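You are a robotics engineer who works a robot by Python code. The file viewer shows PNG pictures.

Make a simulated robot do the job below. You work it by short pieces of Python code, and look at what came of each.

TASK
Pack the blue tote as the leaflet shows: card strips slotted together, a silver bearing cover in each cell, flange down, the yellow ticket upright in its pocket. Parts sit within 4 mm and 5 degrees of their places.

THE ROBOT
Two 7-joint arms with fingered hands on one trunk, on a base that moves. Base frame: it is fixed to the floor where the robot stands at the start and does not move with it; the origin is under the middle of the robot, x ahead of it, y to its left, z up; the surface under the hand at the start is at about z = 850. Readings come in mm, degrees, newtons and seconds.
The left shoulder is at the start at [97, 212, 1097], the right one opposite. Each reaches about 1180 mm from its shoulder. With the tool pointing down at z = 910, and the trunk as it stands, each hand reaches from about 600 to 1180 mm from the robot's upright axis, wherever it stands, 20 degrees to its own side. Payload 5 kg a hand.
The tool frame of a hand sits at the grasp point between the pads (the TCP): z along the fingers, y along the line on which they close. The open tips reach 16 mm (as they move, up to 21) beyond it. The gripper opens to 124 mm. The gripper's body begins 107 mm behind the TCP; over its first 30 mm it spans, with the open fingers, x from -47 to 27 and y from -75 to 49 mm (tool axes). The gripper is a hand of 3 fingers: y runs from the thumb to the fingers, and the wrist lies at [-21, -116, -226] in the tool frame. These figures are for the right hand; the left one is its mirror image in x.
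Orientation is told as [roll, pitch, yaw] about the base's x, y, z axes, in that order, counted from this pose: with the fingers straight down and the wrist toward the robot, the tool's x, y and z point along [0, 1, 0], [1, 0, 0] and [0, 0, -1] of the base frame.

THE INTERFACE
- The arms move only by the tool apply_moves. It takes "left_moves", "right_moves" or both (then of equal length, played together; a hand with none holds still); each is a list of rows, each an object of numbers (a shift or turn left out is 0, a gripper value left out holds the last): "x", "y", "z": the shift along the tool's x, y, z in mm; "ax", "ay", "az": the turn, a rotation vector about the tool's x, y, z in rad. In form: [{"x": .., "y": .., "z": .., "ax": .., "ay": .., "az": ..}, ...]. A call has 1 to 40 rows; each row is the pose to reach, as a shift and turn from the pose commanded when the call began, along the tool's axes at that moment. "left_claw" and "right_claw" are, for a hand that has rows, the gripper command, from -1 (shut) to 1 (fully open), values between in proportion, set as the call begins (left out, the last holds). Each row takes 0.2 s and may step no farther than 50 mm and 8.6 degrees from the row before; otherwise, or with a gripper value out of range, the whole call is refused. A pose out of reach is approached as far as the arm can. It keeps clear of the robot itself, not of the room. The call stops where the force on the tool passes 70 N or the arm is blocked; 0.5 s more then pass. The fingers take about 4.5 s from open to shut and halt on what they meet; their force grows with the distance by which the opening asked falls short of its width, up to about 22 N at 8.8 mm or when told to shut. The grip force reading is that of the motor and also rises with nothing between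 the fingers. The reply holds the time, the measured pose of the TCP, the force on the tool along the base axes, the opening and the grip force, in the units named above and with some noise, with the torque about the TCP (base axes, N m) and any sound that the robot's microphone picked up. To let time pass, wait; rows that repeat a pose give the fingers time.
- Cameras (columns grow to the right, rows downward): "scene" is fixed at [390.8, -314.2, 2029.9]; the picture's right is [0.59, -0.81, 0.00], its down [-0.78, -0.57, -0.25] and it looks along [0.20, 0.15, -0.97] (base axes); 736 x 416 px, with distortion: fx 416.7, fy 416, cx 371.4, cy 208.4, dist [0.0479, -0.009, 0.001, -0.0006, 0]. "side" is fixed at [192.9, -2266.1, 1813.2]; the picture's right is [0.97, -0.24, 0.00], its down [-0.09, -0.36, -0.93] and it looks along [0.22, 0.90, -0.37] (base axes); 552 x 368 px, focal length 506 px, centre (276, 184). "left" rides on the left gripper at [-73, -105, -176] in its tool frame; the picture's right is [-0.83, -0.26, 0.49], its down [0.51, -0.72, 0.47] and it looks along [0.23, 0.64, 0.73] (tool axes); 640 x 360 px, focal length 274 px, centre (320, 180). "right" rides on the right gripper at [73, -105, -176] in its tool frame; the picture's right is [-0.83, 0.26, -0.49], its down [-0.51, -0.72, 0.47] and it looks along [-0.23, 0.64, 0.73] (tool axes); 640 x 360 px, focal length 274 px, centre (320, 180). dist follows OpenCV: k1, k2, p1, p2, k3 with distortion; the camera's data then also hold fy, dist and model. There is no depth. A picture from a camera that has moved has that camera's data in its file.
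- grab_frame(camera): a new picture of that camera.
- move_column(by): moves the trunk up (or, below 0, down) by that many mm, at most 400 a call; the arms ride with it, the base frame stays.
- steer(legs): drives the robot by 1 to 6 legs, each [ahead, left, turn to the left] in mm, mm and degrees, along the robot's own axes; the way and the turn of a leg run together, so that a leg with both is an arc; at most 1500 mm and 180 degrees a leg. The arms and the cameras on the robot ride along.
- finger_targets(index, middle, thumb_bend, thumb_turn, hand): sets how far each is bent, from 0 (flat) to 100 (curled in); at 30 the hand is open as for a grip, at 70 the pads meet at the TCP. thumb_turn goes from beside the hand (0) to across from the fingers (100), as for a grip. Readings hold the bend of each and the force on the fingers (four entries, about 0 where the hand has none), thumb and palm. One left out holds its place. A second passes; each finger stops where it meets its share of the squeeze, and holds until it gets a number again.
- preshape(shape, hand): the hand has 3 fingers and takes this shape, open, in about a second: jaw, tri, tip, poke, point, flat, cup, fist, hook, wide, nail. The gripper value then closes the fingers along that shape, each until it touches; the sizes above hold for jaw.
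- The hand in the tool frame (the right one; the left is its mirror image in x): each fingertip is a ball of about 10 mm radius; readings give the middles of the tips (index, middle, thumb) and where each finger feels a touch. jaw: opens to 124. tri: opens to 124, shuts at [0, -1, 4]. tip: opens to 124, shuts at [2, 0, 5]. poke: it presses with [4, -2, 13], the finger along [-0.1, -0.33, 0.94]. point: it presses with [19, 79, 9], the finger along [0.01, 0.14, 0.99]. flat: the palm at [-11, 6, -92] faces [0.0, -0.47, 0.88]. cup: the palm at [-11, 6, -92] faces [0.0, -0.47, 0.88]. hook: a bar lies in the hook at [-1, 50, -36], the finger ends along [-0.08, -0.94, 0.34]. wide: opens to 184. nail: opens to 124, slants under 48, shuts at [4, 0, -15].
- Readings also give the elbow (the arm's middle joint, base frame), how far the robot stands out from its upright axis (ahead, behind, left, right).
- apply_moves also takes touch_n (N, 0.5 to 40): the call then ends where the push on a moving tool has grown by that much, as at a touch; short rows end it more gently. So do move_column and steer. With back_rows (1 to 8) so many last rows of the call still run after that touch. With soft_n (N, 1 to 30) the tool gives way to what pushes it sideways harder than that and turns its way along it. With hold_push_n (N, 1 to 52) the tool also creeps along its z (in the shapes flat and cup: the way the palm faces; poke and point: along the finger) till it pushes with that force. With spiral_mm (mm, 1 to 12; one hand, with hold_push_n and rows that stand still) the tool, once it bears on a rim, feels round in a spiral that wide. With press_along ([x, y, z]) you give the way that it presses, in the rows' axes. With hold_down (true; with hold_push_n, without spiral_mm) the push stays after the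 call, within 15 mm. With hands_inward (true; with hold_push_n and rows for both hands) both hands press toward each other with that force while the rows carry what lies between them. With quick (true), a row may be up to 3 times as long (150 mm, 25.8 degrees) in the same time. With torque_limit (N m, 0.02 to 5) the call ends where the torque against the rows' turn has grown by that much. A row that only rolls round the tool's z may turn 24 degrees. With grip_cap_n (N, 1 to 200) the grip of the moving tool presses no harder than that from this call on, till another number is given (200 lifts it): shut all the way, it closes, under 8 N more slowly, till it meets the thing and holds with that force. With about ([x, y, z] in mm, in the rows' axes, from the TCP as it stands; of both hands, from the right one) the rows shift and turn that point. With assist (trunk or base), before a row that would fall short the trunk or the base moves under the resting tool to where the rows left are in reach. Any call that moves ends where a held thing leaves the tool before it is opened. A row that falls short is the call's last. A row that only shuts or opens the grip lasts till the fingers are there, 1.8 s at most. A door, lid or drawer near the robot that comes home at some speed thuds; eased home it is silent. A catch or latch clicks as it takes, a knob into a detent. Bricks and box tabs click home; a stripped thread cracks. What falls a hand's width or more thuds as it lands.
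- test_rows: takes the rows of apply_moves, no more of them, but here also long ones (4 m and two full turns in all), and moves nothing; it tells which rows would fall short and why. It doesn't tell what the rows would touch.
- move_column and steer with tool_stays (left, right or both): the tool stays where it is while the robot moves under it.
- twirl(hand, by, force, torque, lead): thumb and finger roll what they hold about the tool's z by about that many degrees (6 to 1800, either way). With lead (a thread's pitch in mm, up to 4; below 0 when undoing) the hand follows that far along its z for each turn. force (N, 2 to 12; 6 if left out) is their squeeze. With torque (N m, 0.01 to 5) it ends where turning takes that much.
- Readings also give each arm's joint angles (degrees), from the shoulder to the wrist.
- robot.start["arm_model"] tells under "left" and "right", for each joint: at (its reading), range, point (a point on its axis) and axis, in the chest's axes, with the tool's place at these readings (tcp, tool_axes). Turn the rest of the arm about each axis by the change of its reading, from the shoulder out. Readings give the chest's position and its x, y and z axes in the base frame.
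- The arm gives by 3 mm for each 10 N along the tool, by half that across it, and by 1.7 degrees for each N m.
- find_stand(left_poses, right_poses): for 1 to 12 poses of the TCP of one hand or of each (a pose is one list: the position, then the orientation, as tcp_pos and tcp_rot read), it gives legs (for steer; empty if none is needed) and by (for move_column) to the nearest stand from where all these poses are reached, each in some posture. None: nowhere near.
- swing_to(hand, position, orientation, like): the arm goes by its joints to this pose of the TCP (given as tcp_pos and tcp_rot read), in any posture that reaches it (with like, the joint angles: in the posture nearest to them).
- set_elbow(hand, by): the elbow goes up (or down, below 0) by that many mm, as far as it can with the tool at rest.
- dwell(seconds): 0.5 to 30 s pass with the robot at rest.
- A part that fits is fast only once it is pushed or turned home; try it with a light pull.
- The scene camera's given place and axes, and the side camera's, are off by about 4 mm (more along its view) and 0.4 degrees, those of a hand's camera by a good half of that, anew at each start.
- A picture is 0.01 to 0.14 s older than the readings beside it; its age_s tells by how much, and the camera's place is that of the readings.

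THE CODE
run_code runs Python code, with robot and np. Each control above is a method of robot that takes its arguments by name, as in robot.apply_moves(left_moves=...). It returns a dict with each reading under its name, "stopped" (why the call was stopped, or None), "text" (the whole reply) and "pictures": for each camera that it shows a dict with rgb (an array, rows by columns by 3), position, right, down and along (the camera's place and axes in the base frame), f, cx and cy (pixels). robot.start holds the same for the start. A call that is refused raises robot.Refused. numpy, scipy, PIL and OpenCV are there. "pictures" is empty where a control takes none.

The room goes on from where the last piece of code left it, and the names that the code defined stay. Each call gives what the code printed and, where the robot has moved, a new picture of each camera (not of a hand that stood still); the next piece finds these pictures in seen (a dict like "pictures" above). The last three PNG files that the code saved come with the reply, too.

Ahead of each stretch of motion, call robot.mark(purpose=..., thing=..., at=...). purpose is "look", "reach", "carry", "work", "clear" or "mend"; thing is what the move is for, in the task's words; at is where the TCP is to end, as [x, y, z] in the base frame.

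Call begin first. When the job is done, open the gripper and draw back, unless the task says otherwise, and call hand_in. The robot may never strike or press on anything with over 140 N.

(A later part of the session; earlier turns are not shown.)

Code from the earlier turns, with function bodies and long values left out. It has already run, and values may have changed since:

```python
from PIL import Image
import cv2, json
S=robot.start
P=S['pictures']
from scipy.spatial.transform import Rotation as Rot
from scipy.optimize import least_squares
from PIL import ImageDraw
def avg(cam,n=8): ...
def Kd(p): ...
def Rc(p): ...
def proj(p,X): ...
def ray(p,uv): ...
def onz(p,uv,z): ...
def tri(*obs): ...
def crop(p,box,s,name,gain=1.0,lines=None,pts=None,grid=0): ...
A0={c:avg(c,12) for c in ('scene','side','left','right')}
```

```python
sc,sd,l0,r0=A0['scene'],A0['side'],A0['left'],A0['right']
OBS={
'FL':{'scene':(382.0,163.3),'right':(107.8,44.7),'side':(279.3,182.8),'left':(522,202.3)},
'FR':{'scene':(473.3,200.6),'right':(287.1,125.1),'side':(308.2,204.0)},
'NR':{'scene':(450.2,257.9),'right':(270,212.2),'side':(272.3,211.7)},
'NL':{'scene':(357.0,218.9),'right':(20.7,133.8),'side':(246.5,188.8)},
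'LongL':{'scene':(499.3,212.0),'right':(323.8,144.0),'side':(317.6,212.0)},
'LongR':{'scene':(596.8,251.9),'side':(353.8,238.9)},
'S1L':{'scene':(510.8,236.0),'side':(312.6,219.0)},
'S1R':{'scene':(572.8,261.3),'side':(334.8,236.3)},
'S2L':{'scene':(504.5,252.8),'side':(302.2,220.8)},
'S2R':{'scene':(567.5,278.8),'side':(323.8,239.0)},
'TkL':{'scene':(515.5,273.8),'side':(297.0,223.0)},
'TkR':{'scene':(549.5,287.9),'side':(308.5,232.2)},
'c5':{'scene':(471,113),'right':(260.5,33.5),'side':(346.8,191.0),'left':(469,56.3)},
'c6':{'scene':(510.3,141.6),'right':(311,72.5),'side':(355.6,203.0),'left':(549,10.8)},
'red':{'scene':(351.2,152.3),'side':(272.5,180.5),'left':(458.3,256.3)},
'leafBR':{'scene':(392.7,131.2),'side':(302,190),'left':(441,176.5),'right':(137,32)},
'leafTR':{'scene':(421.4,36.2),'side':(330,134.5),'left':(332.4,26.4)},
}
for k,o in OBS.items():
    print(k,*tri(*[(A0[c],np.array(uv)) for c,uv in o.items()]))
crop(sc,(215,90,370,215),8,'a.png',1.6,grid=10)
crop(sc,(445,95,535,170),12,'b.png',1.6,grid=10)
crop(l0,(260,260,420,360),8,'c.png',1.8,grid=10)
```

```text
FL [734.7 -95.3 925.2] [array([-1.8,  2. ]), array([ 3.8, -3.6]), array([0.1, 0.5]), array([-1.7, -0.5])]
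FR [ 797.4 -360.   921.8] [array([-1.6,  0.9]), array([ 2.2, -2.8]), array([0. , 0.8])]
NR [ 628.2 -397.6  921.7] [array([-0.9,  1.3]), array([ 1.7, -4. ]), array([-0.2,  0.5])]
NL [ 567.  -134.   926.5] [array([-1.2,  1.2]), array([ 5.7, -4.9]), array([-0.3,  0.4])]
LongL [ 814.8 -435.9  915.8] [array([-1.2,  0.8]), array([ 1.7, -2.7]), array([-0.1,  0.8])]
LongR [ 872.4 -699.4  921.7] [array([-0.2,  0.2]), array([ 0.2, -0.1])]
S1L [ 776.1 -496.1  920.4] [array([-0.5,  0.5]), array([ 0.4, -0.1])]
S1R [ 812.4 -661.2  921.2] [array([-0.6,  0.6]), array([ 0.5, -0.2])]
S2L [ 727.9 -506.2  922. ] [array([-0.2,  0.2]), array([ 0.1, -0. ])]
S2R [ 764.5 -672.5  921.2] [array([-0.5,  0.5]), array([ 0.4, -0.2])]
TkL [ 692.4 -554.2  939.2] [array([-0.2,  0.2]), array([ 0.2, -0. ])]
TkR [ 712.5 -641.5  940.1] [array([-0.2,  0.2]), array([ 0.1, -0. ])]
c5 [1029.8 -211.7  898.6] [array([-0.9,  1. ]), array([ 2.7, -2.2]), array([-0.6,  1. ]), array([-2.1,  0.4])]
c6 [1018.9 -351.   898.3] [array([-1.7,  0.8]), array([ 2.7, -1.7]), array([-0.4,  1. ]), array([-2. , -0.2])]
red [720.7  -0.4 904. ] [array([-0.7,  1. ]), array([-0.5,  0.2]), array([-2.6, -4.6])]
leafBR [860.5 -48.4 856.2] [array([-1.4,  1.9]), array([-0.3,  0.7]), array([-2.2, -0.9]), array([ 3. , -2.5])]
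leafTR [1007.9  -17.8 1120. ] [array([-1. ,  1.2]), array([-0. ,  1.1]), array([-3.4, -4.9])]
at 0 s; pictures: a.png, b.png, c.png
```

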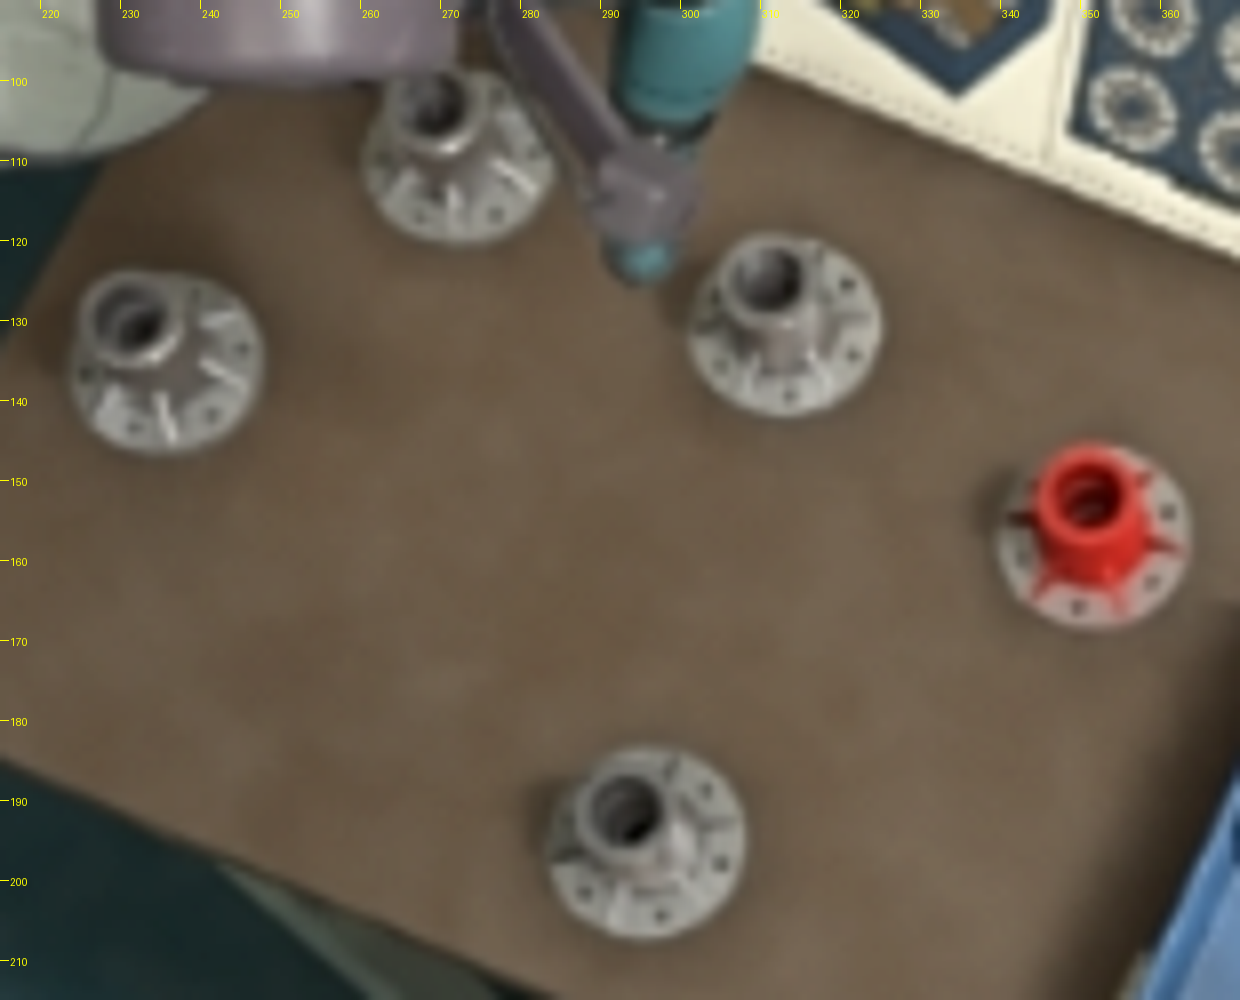

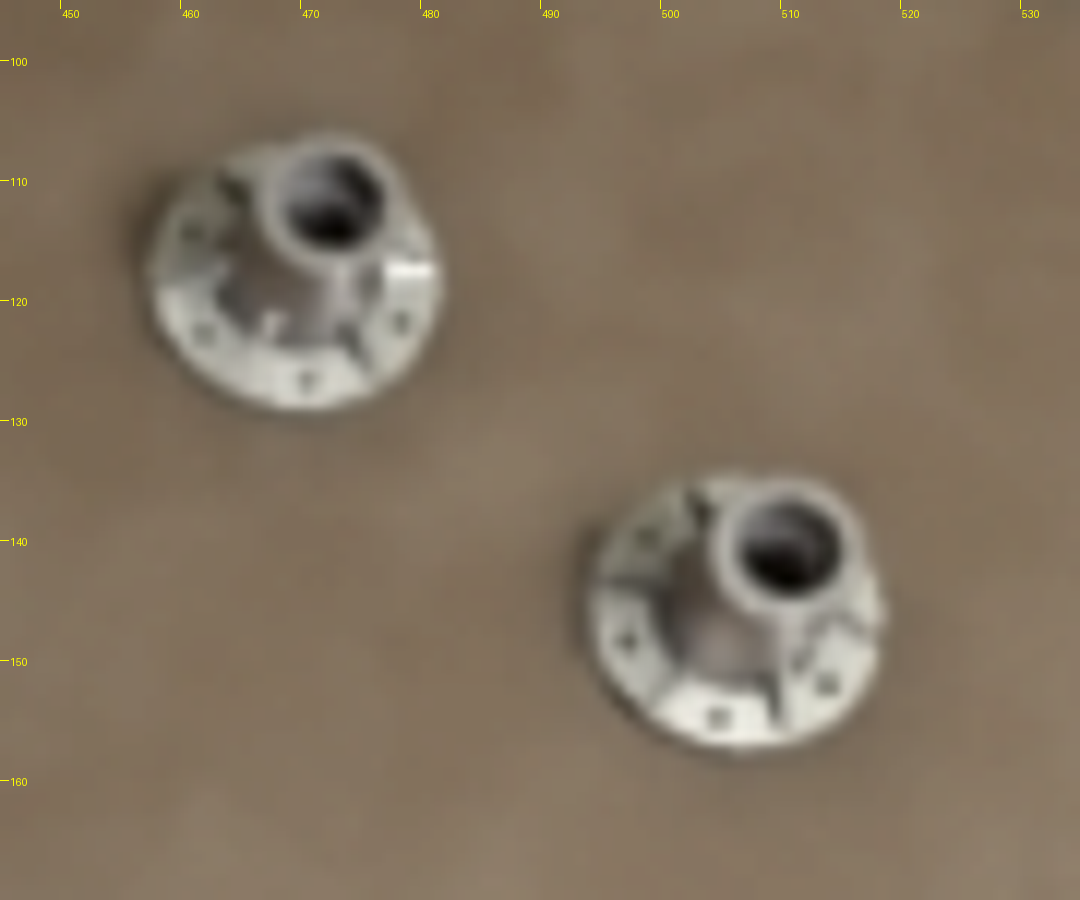

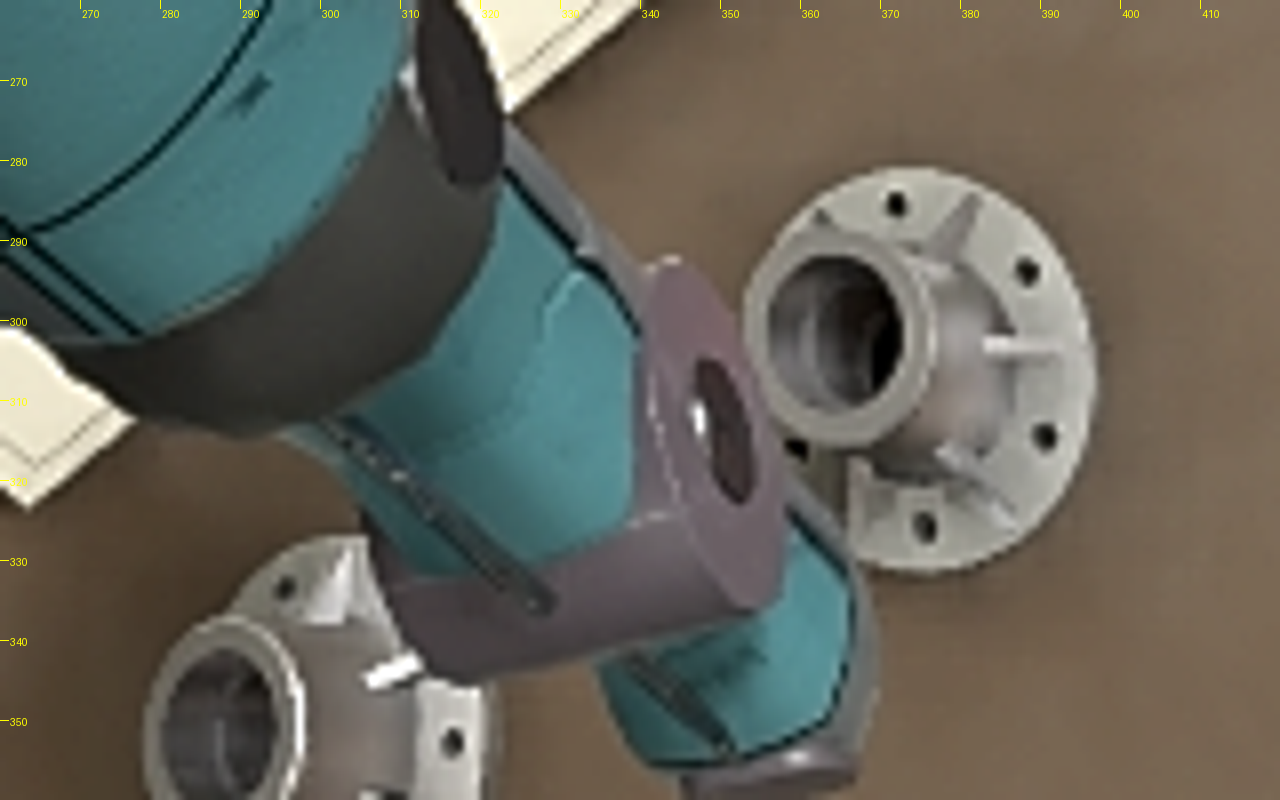

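```python
R0=np.array([[0,1,0],[1,0,0],[0,0,-1.]]).T
def Rtool(rpy): return Rot.from_euler('xyz',rpy,degrees=True).as_matrix()@R0
def rpy_of(R): return Rot.from_matrix(R@R0.T).as_euler('xyz',degrees=True)
def tips(r,h):
    return np.array(r[h+'_tcp_pos'])+np.array(r[h+'_fingertips'])@Rtool(r[h+'_tcp_rot']).T
def ball(p,c,r=10):
    a=c-p['position'];a/=np.linalg.norm(a);e1=np.cross(a,[0.3,0.1,1]);e1/=np.linalg.norm(e1);e2=np.cross(a,e1)
    t=np.linspace(0,2*np.pi,40)[:,None];return c+r*(np.cos(t)*e1+np.sin(t)*e2)
def circ(c,r,n=48):
    t=np.linspace(0,2*np.pi,n);return np.array(c)+np.c_[r*np.cos(t),r*np.sin(t),0*t]
CAL={c:np.zeros(6) for c in A0}
def cor(p,cam,cal=None):
    d=(cal or CAL)[cam];q=dict(p);R=Rc(p)
    U,_,Vt=np.linalg.svd(R);R=U@Vt
    q['position']=p['position']+R.T@d[:3]
    R2=Rot.from_rotvec(np.radians(d[3:])).as_matrix()@R
    q['right'],q['down'],q['along']=R2
    return q
OBS['c5']['scene']=(472.7,111.8);OBS['c6']['scene']=(510.7,140.6)
OBS['c3']={'scene':(310.8,124.8),'left':(364.4,301.7)}
OBS['c2']={'scene':(269.2,102.7),'left':(287.3,352.3),'side':(255.5,162.3)}
OBS['c1']={'scene':(231,129.6),'side':(230.6,162.3)}
OBS['c4']={'scene':(293.3,191.3),'side':(230.8,179.6)}
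OBS['c3h1']={'scene':(321,125.5),'left':(372,285.5)}
OBS['c3h2']={'scene':(321.7,134.4),'left':(388.4,293.9)}
OBS['c3h3']={'scene':(313.8,139.4),'left':(390.7,314.6)}
OBS['rh1']={'scene':(361,154),'left':(482,256.3),'right':(59.1,44.4)}
OBS['rh2']={'scene':(359,162.7),'left':(481.3,277.1),'right':(52.4,57.1)}
OBS['rh3']={'scene':(349.8,165.9),'left':(460.3,284.1),'right':(24.2,57.1)}
VIEWS={c:(A0[c],c) for c in A0}
KNOWN={'lth':tips(S,'left')[2],'rth':tips(S,'right')[2]}
OBS['lth']={'scene':(295.8,121.3),'side':(250.8,131.8)}
OBS['rth']={'side':(232.3,181.3)}
def bundle(extra=None,verbose=True):
    names=list(OBS);cams=list(CAL)
    X0=[KNOWN[k] if k in KNOWN else tri(*[(cor(*VIEWS[v]),np.array(uv)) for v,uv in OBS[k].items()])[0] for k in names]
    sig={'scene':[4,4,6,.4,.4,.4],'side':[4,4,6,.4,.4,.4],'left':[2,2,3,.22,.22,.22],'right':[2,2,3,.22,.22,.22]}
    byv={v:[(i,OBS[k][v]) for i,k in enumerate(names) if v in OBS[k]] for v in VIEWS}
    def res(x):
        cal={c:x[6*i:6*i+6] for i,c in enumerate(cams)};X=x[24:].reshape(-1,3);r=[]
        for c in cams:r+=list(cal[c]/sig[c])
        for v,l in byv.items():
            if not l: continue
            p=cor(*VIEWS[v],cal)
            r+=list(((proj(p,X[[i for i,_ in l]])-np.array([u for _,u in l]))/(0.4 if VIEWS[v][1] in('scene','side') else 0.6)).ravel())
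        D=dict(zip(names,X))
        for k in KNOWN:r+=list((D[k]-KNOWN[k])/1.5)
        if extra:r+=list(extra(D))
        return np.array(r)
    s=least_squares(res,np.r_[np.concatenate([CAL[c] for c in cams]),np.ravel(X0)],loss='soft_l1',f_scale=2)
    for i,c in enumerate(cams):CAL[c]=s.x[6*i:6*i+6];print(c,np.round(CAL[c],2).tolist())
    D=dict(zip(names,s.x[24:].reshape(-1,3)))
    if verbose:
        for k in names:print(k,D[k],{v:np.round(proj(cor(*VIEWS[v]),D[k])[0]-uv,1).tolist() for v,uv in OBS[k].items()})
    return D
def same(D,ks,s=0.5):
    z=np.array([D[k][2] for k in ks if k in D]);return list((z-z.mean())/s)
def ex(D): return same(D,['FL','FR','NL','NR'])+same(D,['LongL','LongR','S1L','S1R','S2L','S2R'])+same(D,['c1','c2','c3','c4','c5','c6','red'])+same(D,['c3h1','c3h2','c3h3','rh1','rh2','rh3'])
D=bundle(ex)
p=cor(r0,'right');crop(p,(240,100,440,360),5,'a.png',1.6,lines=[ball(p,c) for c in tips(S,'right')])
p=cor(l0,'left');crop(p,(200,100,400,360),5,'b.png',2,lines=[ball(p,c) for c in tips(S,'left')])
p=cor(sd,'side');crop(p,(205,85,305,195),10,'c.png',1.6,lines=[ball(p,c) for h in('left','right') for c in tips(S,h)])
```

```text
scene [0.01, -0.52, -0.76, 0.36, 0.26, 0.21]
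side [-1.21, 0.66, 1.1, 0.17, 0.0, -0.17]
left [-1.18, -0.5, 2.56, 0.07, 0.27, -0.07]
right [0.97, -0.04, 0.95, -0.16, -0.2, 0.04]
FL [735.8 -93.4 918.5] {'scene': [-0.1, -0.2], 'right': [0.9, -0.6], 'side': [0.4, -0.0], 'left': [0.3, 1.9]}
FR [ 795.2 -361.   918.5] {'scene': [0.0, -0.0], 'right': [0.0, 0.1], 'side': [-0.0, -0.2]}
NR [ 626.  -399.2  918.5] {'scene': [0.6, 0.3], 'right': [-0.5, -0.4], 'side': [-0.3, -0.2]}
NL [ 564.9 -132.1  918.7] {'scene': [-0.3, -0.4], 'right': [0.2, 0.2], 'side': [-0.6, 0.3]}
LongL [ 812.  -436.9  913.5] {'scene': [0.4, 0.0], 'right': [-0.2, -0.1], 'side': [-0.3, -0.3]}
LongR [ 869.9 -700.1  913.6] {'scene': [-0.0, -0.0], 'side': [-0.0, 0.1]}
S1L [ 772.8 -496.4  913.5] {'scene': [0.0, 0.1], 'side': [0.0, -0.3]}
S1R [ 810.  -662.2  913.6] {'scene': [-0.2, 0.2], 'side': [0.4, -0.1]}
S2L [ 724.4 -506.6  913.6] {'scene': [0.1, -0.2], 'side': [-0.3, 0.2]}
S2R [ 761.9 -673.7  913.7] {'scene': [-0.2, 0.1], 'side': [0.3, 0.1]}
TkL [ 688.9 -555.1  932.1] {'scene': [0.1, -0.1], 'side': [-0.2, 0.1]}
TkR [ 709.1 -642.7  933.2] {'scene': [0.1, -0.1], 'side': [-0.2, 0.1]}
c5 [1032.2 -211.3  893.8] {'scene': [-0.2, 0.0], 'right': [1.0, -0.3], 'side': [0.2, 0.0], 'left': [0.1, 0.7]}
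c6 [1020.5 -349.9  893.8] {'scene': [-0.2, -0.2], 'right': [0.3, -0.1], 'side': [0.2, -0.1], 'left': [0.4, 0.2]}
red [719.2   3.1 893.8] {'scene': [0.3, -0.4], 'side': [-0.7, 0.2], 'left': [0.1, 0.1]}
leafBR [860.8 -46.6 850.5] {'scene': [0.3, -0.1], 'side': [-0.1, -0.1], 'left': [0.1, 0.8], 'right': [0.3, -0.2]}
leafTR [1006.7  -15.1 1113.1] {'scene': [0.2, 0.1], 'side': [-0.3, 0.5], 'left': [-0.5, -0.2]}
c3 [717.2 149.7 893.8] {'scene': [0.5, 0.1], 'left': [-0.3, 0.4]}
c2 [698.4 294.5 893.8] {'scene': [-0.1, 0.3], 'left': [-0.2, -0.1], 'side': [0.4, -0.2]}
c1 [565.8 329.4 893.7] {'scene': [-0.0, 0.1], 'side': [0.2, -0.3]}
c4 [525.7  64.7 893.9] {'scene': [-0.1, 0.1], 'side': [0.3, 0.2]}
c3h1 [745.9 141.  852.2] {'scene': [0.3, -0.1], 'left': [-0.1, 0.4]}
c3h2 [724.  121.3 852.2] {'scene': [0.3, -0.1], 'left': [-0.1, 0.4]}
c3h3 [696.5 130.5 852.2] {'scene': [0.3, -0.0], 'left': [-0.1, 0.2]}
rh1 [722.2 -25.6 852.6] {'scene': [-0.6, 7.5], 'left': [-2.2, -2.9], 'right': [-0.3, 12.0]}
rh2 [714.3 -22.5 852.2] {'scene': [-1.0, 0.3], 'left': [-0.1, -17.7], 'right': [-0.4, 0.5]}
rh3 [691.9  -3.8 851.7] {'scene': [-1.2, -0.6], 'left': [18.3, -3.9], 'right': [-0.6, -0.5]}
lth [ 636.1   90.  1126.3] {'scene': [-0.0, -0.0], 'side': [0.1, -0.0]}
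rth [ 461.9 -417.2 1076.7] {'side': [0.2, 0.0]}
at 0 s; pictures: a.png, b.png, c.png
```

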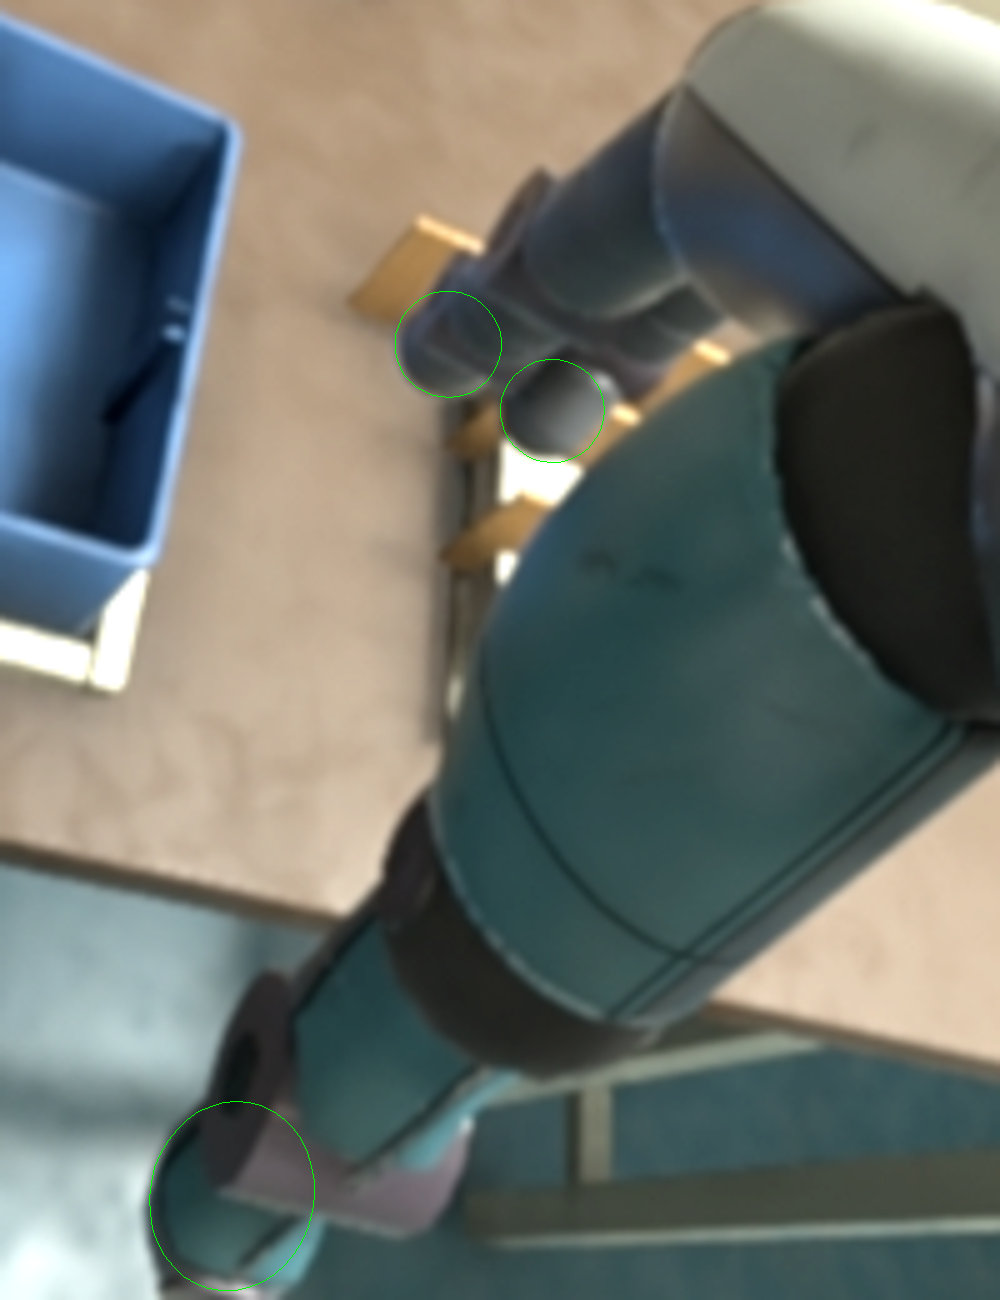

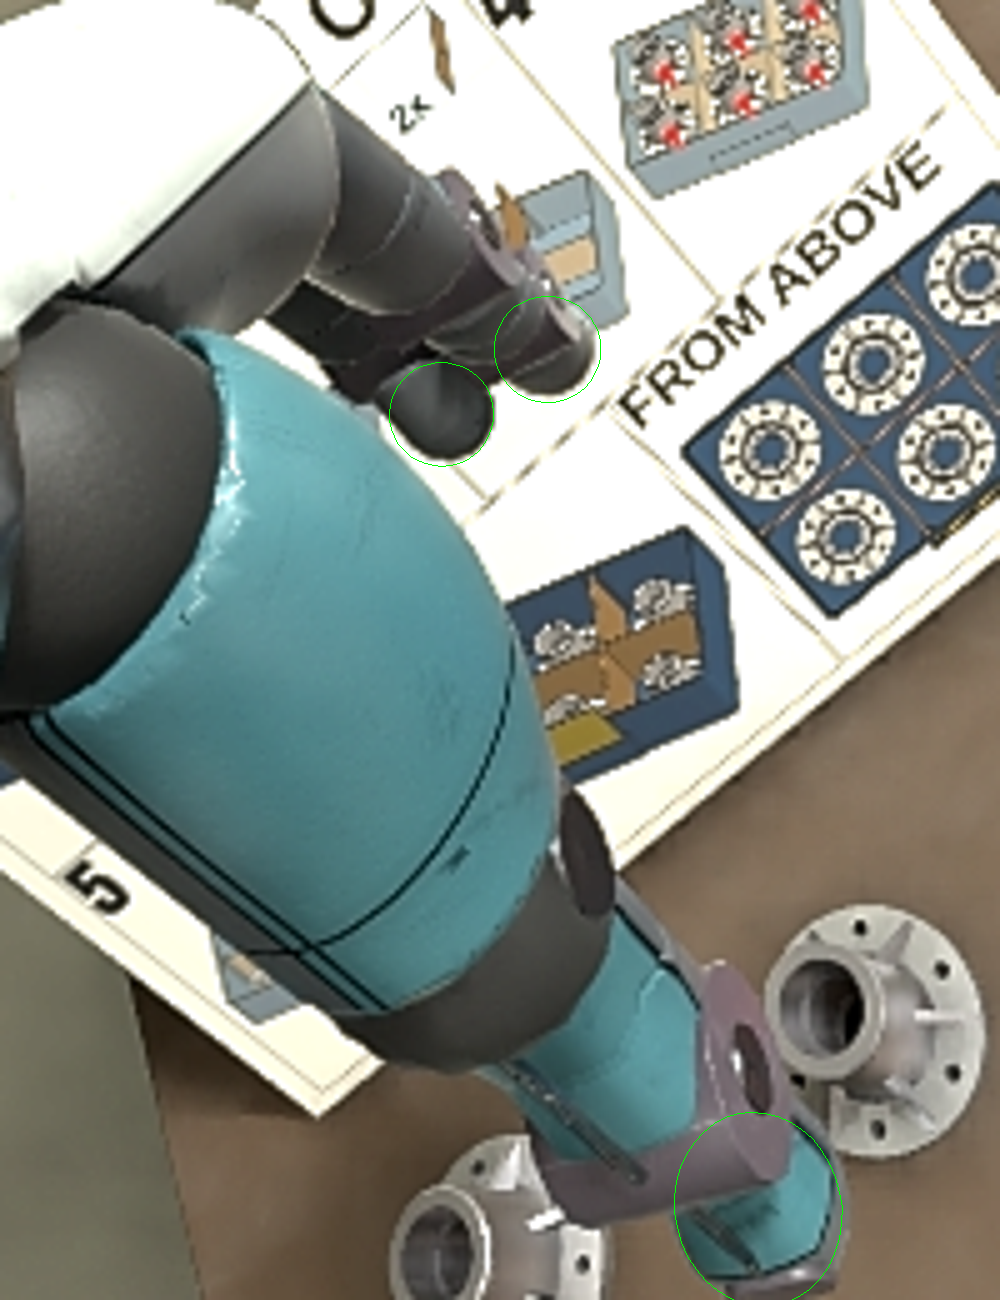

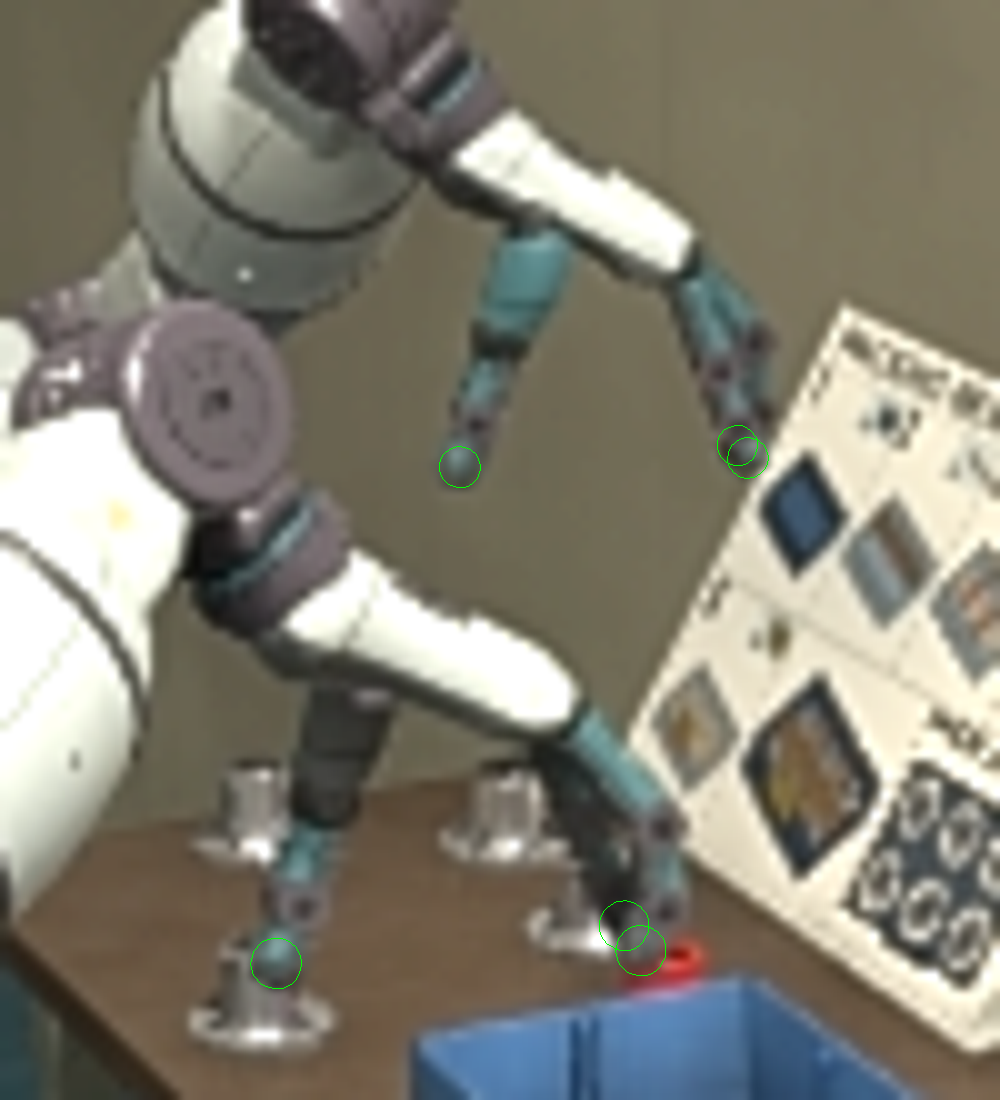

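```python
for k in ('rh1','rh2','rh3'):
    print(k,{v:onz(cor(*VIEWS[v]),uv,852.3) for v,uv in OBS[k].items()})
for i in range(3):
    g=robot.grab_frame(camera='right');print(g.keys(),g['pictures']['right']['position'])
print(A0['right']['position'],A0['left']['position'])
for h in('left','right'):
    R=Rtool(S[h+'_tcp_rot']);print(h,R.T@(A0[h]['position']-S[h+'_tcp_pos']))
def rowto(p0,Ra,p1,Rb):
    d=Ra.T@(np.array(p1,float)-p0);w=Rot.from_matrix(Ra.T@Rb).as_rotvec()
    return dict(x=float(d[0]),y=float(d[1]),z=float(d[2]),ax=float(w[0]),ay=float(w[1]),az=float(w[2]))
LAST=S
def cur(h): return np.array(LAST[h+'_tcp_pos'],float),Rtool(LAST[h+'_tcp_rot'])
def Ry(a): return Rtool([0,0,a]) if np.isscalar(a) else (Rtool(a) if np.shape(a)==(3,) else a)
def test(h,wps):
    p0,Ra=cur(h)
    r=robot.test_rows(**{h+'_moves':[rowto(p0,Ra,p,Ry(a)) for p,a in wps]});print(r['text']);return r
t=test('right',[((841,-568,980),12.5),((841,-568,900),12.5),((841,-568,1000),12.5),((680,-246,1000),12.5),((680,-246,900),12.5),((680,-246,1000),12.5),((791,-579,980),12.5),((791,-579,900),12.5),((791,-579,1000),12.5),((670,-203,1000),102.5),((670,-203,900),102.5)])
print(t.keys())
t=test('right',[((791,-579,1000),12.5),((670,-203,1000),-77.5),((670,-203,900),-77.5)])
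t=test('right',[((1032,-211,980),57),((1032,-211,880),57),((1020,-350,980),57),((1020,-350,880),57)])
t=test('right',[((1032,-211,980),12),((1032,-211,880),12),((1020,-350,980),12),((1020,-350,880),12)])
t=test('right',[((699,-599,1000),12.5),((699,-599,920),12.5),((699,-599,1000),12.5),((588,-267,1000),12.5),((588,-267,935),12.5)])
```

```text
rh1 {'scene': array([742.6, -12.6, 852.3]), 'left': array([717.6, -25.7, 852.3]), 'right': array([741.9,  -9.4, 852.3])}
rh2 {'scene': array([716.8, -24.2, 852.3]), 'left': array([693.9,  -9.1, 852.3]), 'right': array([715.3, -22.2, 852.3])}
rh3 {'scene': array([692.4,  -8.1, 852.3]), 'left': array([696.4,  19.9, 852.3]), 'right': array([691.2,  -5.2, 852.3])}
dict_keys(['stopped', 'text', 'taken', 'pictures']) [ 429.4 -345.2 1254.5]
dict_keys(['stopped', 'text', 'taken', 'pictures']) [ 429.4 -345.2 1254.5]
dict_keys(['stopped', 'text', 'taken', 'pictures']) [ 429.4 -345.2 1254.5]
[ 429.4 -345.2 1254.5] [ 603.4   16.7 1302.2]
left [ -74.  -105.  -174.3]
right [  72.1 -104.7 -175.5]
every row is in reach
right fingertips at the last pose, as now bent (base frame): [[646.0, -136.0, 896.0], [670.0, -129.0, 895.0], [686.0, -273.0, 898.0]]
dict_keys(['stopped', 'text', 'every row is in reach', 'right fingertips at the last pose, as now bent (base frame)', 'pictures'])
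every row is in reach
right fingertips at the last pose, as now bent (base frame): [[694.0, -270.0, 896.0], [670.0, -277.0, 895.0], [655.0, -133.0, 898.0]]
every row is in reach
right fingertips at the last pose, as now bent (base frame): [[1051.0, -285.0, 876.0], [1073.0, -298.0, 875.0], [981.0, -410.0, 878.0]]
every row is in reach
right fingertips at the last pose, as now bent (base frame): [[1088.0, -326.0, 876.0], [1094.0, -351.0, 875.0], [950.0, -365.0, 878.0]]
every row is in reach
right fingertips at the last pose, as now bent (base frame): [[656.0, -243.0, 931.0], [662.0, -267.0, 930.0], [518.0, -283.0, 933.0]]
at 0 s; pictures: scene, side
```

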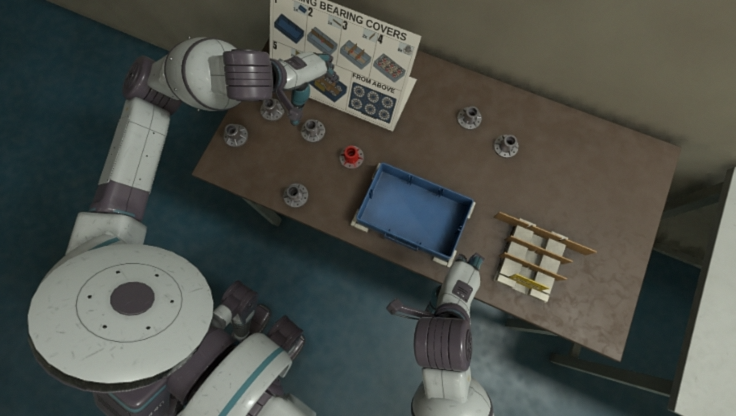

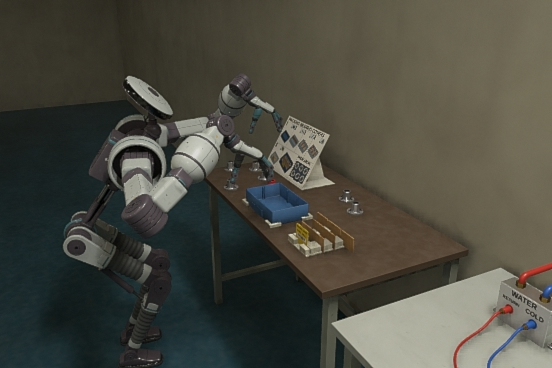

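```python
OBS['rh1']={'scene':(361,154),'right':(59.1,44.4)}
OBS['rh2']={'scene':(359,162.7),'left':(482,256.3),'right':(52.4,57.1)}
OBS['rh3']={'scene':(349.8,165.9),'left':(481.3,277.1),'right':(24.2,57.1)}
OBS['FL']['left']=(522,203.2)
D=bundle(ex,False)
for k in ('FL','FR','NR','NL','LongL','LongR'):print(k,D[k])
from scipy.spatial.transform import Slerp
from scipy.ndimage import gaussian_filter1d
CMD={h:(cur(h)[0],Ry(0)) for h in('left','right')}
def plan(h,wps,step=38,deg=6.5,blend=35,nmin=1,start=None):
    """smooth path through waypoints [(pos,ori)], corners rounded; returns poses"""
    p0,Ra=start or CMD[h]
    Ps=[p0]+[np.array(w[0],float) for w in wps];Rs=[Ra]+[Ry(w[1]) for w in wps]
    n=len(Ps);Q=np.c_[np.array(Ps),np.arange(n)]
    pts=[Q[0]]
    for i in range(1,n-1):
        b=wps[i-1][2] if len(wps[i-1])>2 else blend
        b1,b2=(b,b) if np.isscalar(b) else b
        l1=np.linalg.norm(Ps[i]-Ps[i-1]);l2=np.linalg.norm(Ps[i+1]-Ps[i])
        a=Q[i]+(Q[i-1]-Q[i])*min(b1/max(l1,1e-6),1 if i==1 else .5);c=Q[i]+(Q[i+1]-Q[i])*min(b2/max(l2,1e-6),1 if i==n-2 else .5)
        pts+=list(np.linspace(pts[-1],a,40)[1:])
        t=np.linspace(0,1,40)[1:,None];pts+=list((1-t)**2*a+2*t*(1-t)*Q[i]+t*t*c)
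    pts+=list(np.linspace(pts[-1],Q[-1],60)[1:]);pts=np.array(pts)
    sl=Slerp(np.arange(n),Rot.from_matrix(np.array(Rs)));RR=sl(np.clip(pts[:,3],0,n-1))
    ds=np.maximum(np.linalg.norm(np.diff(pts[:,:3],axis=0),axis=1)/step,np.degrees((RR[:-1].inv()*RR[1:]).magnitude())/deg)+1e-9
    s=np.r_[0,np.cumsum(ds)];N=int(min(40,max(nmin,np.ceil(s[-1]+(2.5 if s[-1]>2 else 0.5)))))
    k=np.arange(N)+.5;v=np.minimum(1,np.minimum(k+.2,N-k+.2)/2.7);u=np.cumsum(v)/v.sum()*s[-1]
    out=np.array([np.interp(u,s,pts[:,j]) for j in range(4)]).T
    return [(o[:3],sl(np.clip(o[3],0,n-1)).as_matrix()) for o in out]
def show(r,h):
    print(h,'t',r['time'],'stop',r['stopped'],'pos',r[h+'_tcp_pos'],'rot',r[h+'_tcp_rot'],'F',r[h+'_wrist_force'],'T',r[h+'_ft_torque'],'w',r[h+'_grip_width'],'gf',r[h+'_gripper_force'],'ff',r[h+'_finger forces'],'tips',r[h+'_fingertips'],'J',r[h+'_joint angles'],'elb',r[h+'_elbow'],'cmd',CMD[h][0])
    known=set(S.keys())
    for k in r:
        if k not in known: print('   ',k,r[k])
def claw(w): return float(np.clip(w/62-1,-1,1))
LOG=[]
def play(plans,w=None,quiet=False,**kw):
    global LAST
    N=max(len(v) for v in plans.values());a={}
    for h,pl in plans.items():
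        pl=pl+[pl[-1]]*(N-len(pl));a[h+'_moves']=[rowto(*CMD[h],p,R) for p,R in pl]
        if w and w.get(h) is not None:a[h+'_claw']=claw(w[h])
    r=robot.apply_moves(**a,**kw);LAST=r;LOG.append(r)
    for h,pl in plans.items():
        CMD[h]=pl[-1] if (r['stopped'] is None and 'hold_push_n' not in kw and 'soft_n' not in kw) else cur(h)
        if not quiet: show(r,h)
    return r
def go(h,wps,w=None,step=38,deg=6.5,blend=35,nmin=1,**kw):
    return play({h:plan(h,wps,step,deg,blend,nmin)},{h:w},**kw)
def grip(h,w,n=1,**kw): return play({h:[CMD[h]]*n},{h:w},**kw)
def mark(p,t,at): robot.mark(purpose=p,thing=t,at=[float(x) for x in at])
mid=(D['LongL']+D['LongR'])/2
mark('reach','long card strip',[mid[0],mid[1],904])
r=go('right',[((mid[0],mid[1],1020),12.5,(120,50)),((mid[0],mid[1],955),12.5)],w=30,nmin=17)
print(r['text'])
```

```text
scene [1.49, -0.37, -1.75, 0.38, 0.31, 0.25]
side [-0.08, 0.69, 0.95, 0.17, 0.03, -0.16]
left [-1.93, 0.07, 0.7, 0.07, 0.16, -0.1]
right [0.38, -0.15, 2.3, -0.16, -0.31, -0.12]
FL [735.2 -94.5 918.9]
FR [ 795.3 -361.7  918.9]
NR [ 626.2 -399.5  918.9]
NL [ 566.  -133.1  919.1]
LongL [ 812.  -437.4  914. ]
LongR [ 870.  -700.8  914.1]
right t 3.9 stop None pos [841.9, -568.4, 955.4] rot [-0.1, -0.1, 12.4] F [0.1, 1.0, -0.3] T [0.02, 0.0, -0.01] w 29.2 gf 0.0 ff [0.1, 0.1, 0.1, 0.0, 0.0, 0.1] tips [[8.0, 23.6, 4.9], [-15.0, 25.6, 4.9], [-0.2, -26.1, 3.5]] J [-11.9, 117.7, 36.9, 78.5, 116.8, -43.9, -9.6] elb [294.9, -623.7, 1238.5] cmd [ 841.  -569.1  955. ]
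    right joints allow a turn about the tool's z of [160.0, -90.0]
time: 3.9
left_tcp_pos: [708.7, 90.9, 1128.1]
left_tcp_rot: [0.0, -0.1, 0.1]
left_wrist_force: [0.2, 0.4, 0.1]
left_ft_torque: [0.04, -0.01, 0.03]
left_grip_width: 123.4
left_gripper_force: 0.0
left_shape: jaw
left_bend: [30.0, 30.0, 30.0, 97.0]
left_finger forces: [0.0, 0.0, 0.0, 0.0, 0.0, 0.0]
left_fingertips: [[-9.1, 71.3, 4.8], [15.8, 72.2, 5.3], [-0.5, -72.1, 1.5]]
left_joint angles: [119.7, 33.0, -47.8, 113.2, 61.0, -115.2, 60.2]
left_elbow: [512.5, 451.6, 1079.7]
right_tcp_pos: [841.9, -568.4, 955.4]
right_tcp_rot: [-0.1, -0.1, 12.4]
right_wrist_force: [0.1, 1.0, -0.3]
right_ft_torque: [0.02, 0.0, -0.01]
right_grip_width: 29.2
right_gripper_force: 0.0
right_shape: jaw
right_bend: [61.0, 60.0, 61.0, 100.0]
right_finger forces: [0.1, 0.1, 0.1, 0.0, 0.0, 0.1]
right_fingertips: [[8.0, 23.6, 4.9], [-15.0, 25.6, 4.9], [-0.2, -26.1, 3.5]]
right_joint angles: [-11.9, 117.7, 36.9, 78.5, 116.8, -43.9, -9.6]
right_elbow: [294.9, -623.7, 1238.5]
right joints allow a turn about the tool's z of: [160.0, -90.0]
trunk travel left (down, up): [-286.0, 277.0]
robot x, y, heading: [1.4, 2.1, -0.2]
stands out: [919.0, 296.0, 542.0, 719.0]
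chest position: [79.8, 0.8, 1109.6]
chest axes: [[0.8128, 0.0, -0.5825], [0.0, 1.0, 0.0], [0.5825, 0.0, 0.8128]]
at 4 s; pictures: scene, right, side
```

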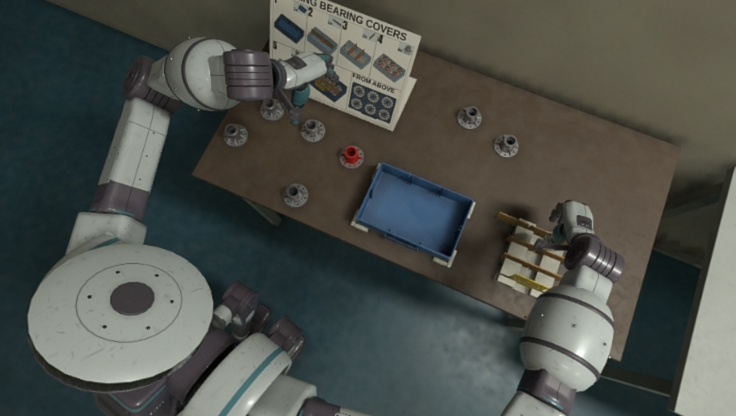

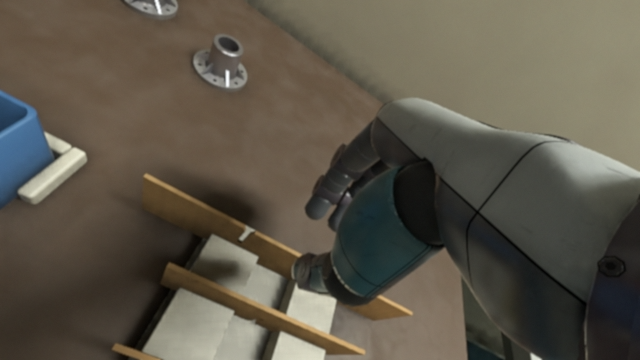

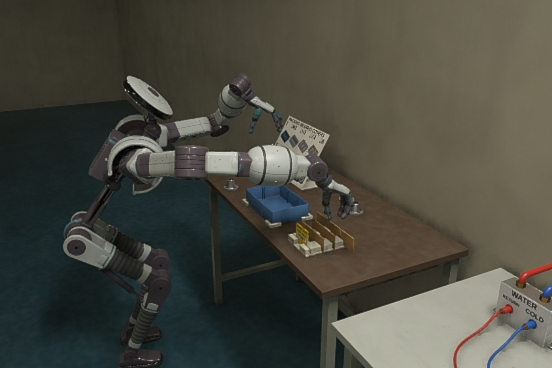

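```python
r1=avg('right');s1=avg('side');VIEWS['r1']=(r1,'right')
p0,R=cur('right');print(R.T@(r1['position']-p0))
p=cor(r1,'right')
crop(p,(100,160,280,360),6,'a.png',1.3,grid=10,pts=[D[k] for k in('LongL','S1L','S2L')])
crop(p,(260,170,440,360),6,'b.png',1.5,grid=10,pts=[D[k] for k in('LongR','S1R')],lines=[ball(p,c) for c in tips(LAST,'right')])
q=cor(s1,'side');crop(q,(285,160,385,260),11,'c.png',1.7,grid=10,lines=[ball(q,c) for c in tips(LAST,'right')])
print(proj(p,[D['c6'],D['FR']]))
```

```text
[  71.5 -104.9 -174.5]
[[228.4  45.6]
 [ 31.9 112.4]]
at 4 s; pictures: a.png, b.png, c.png
```

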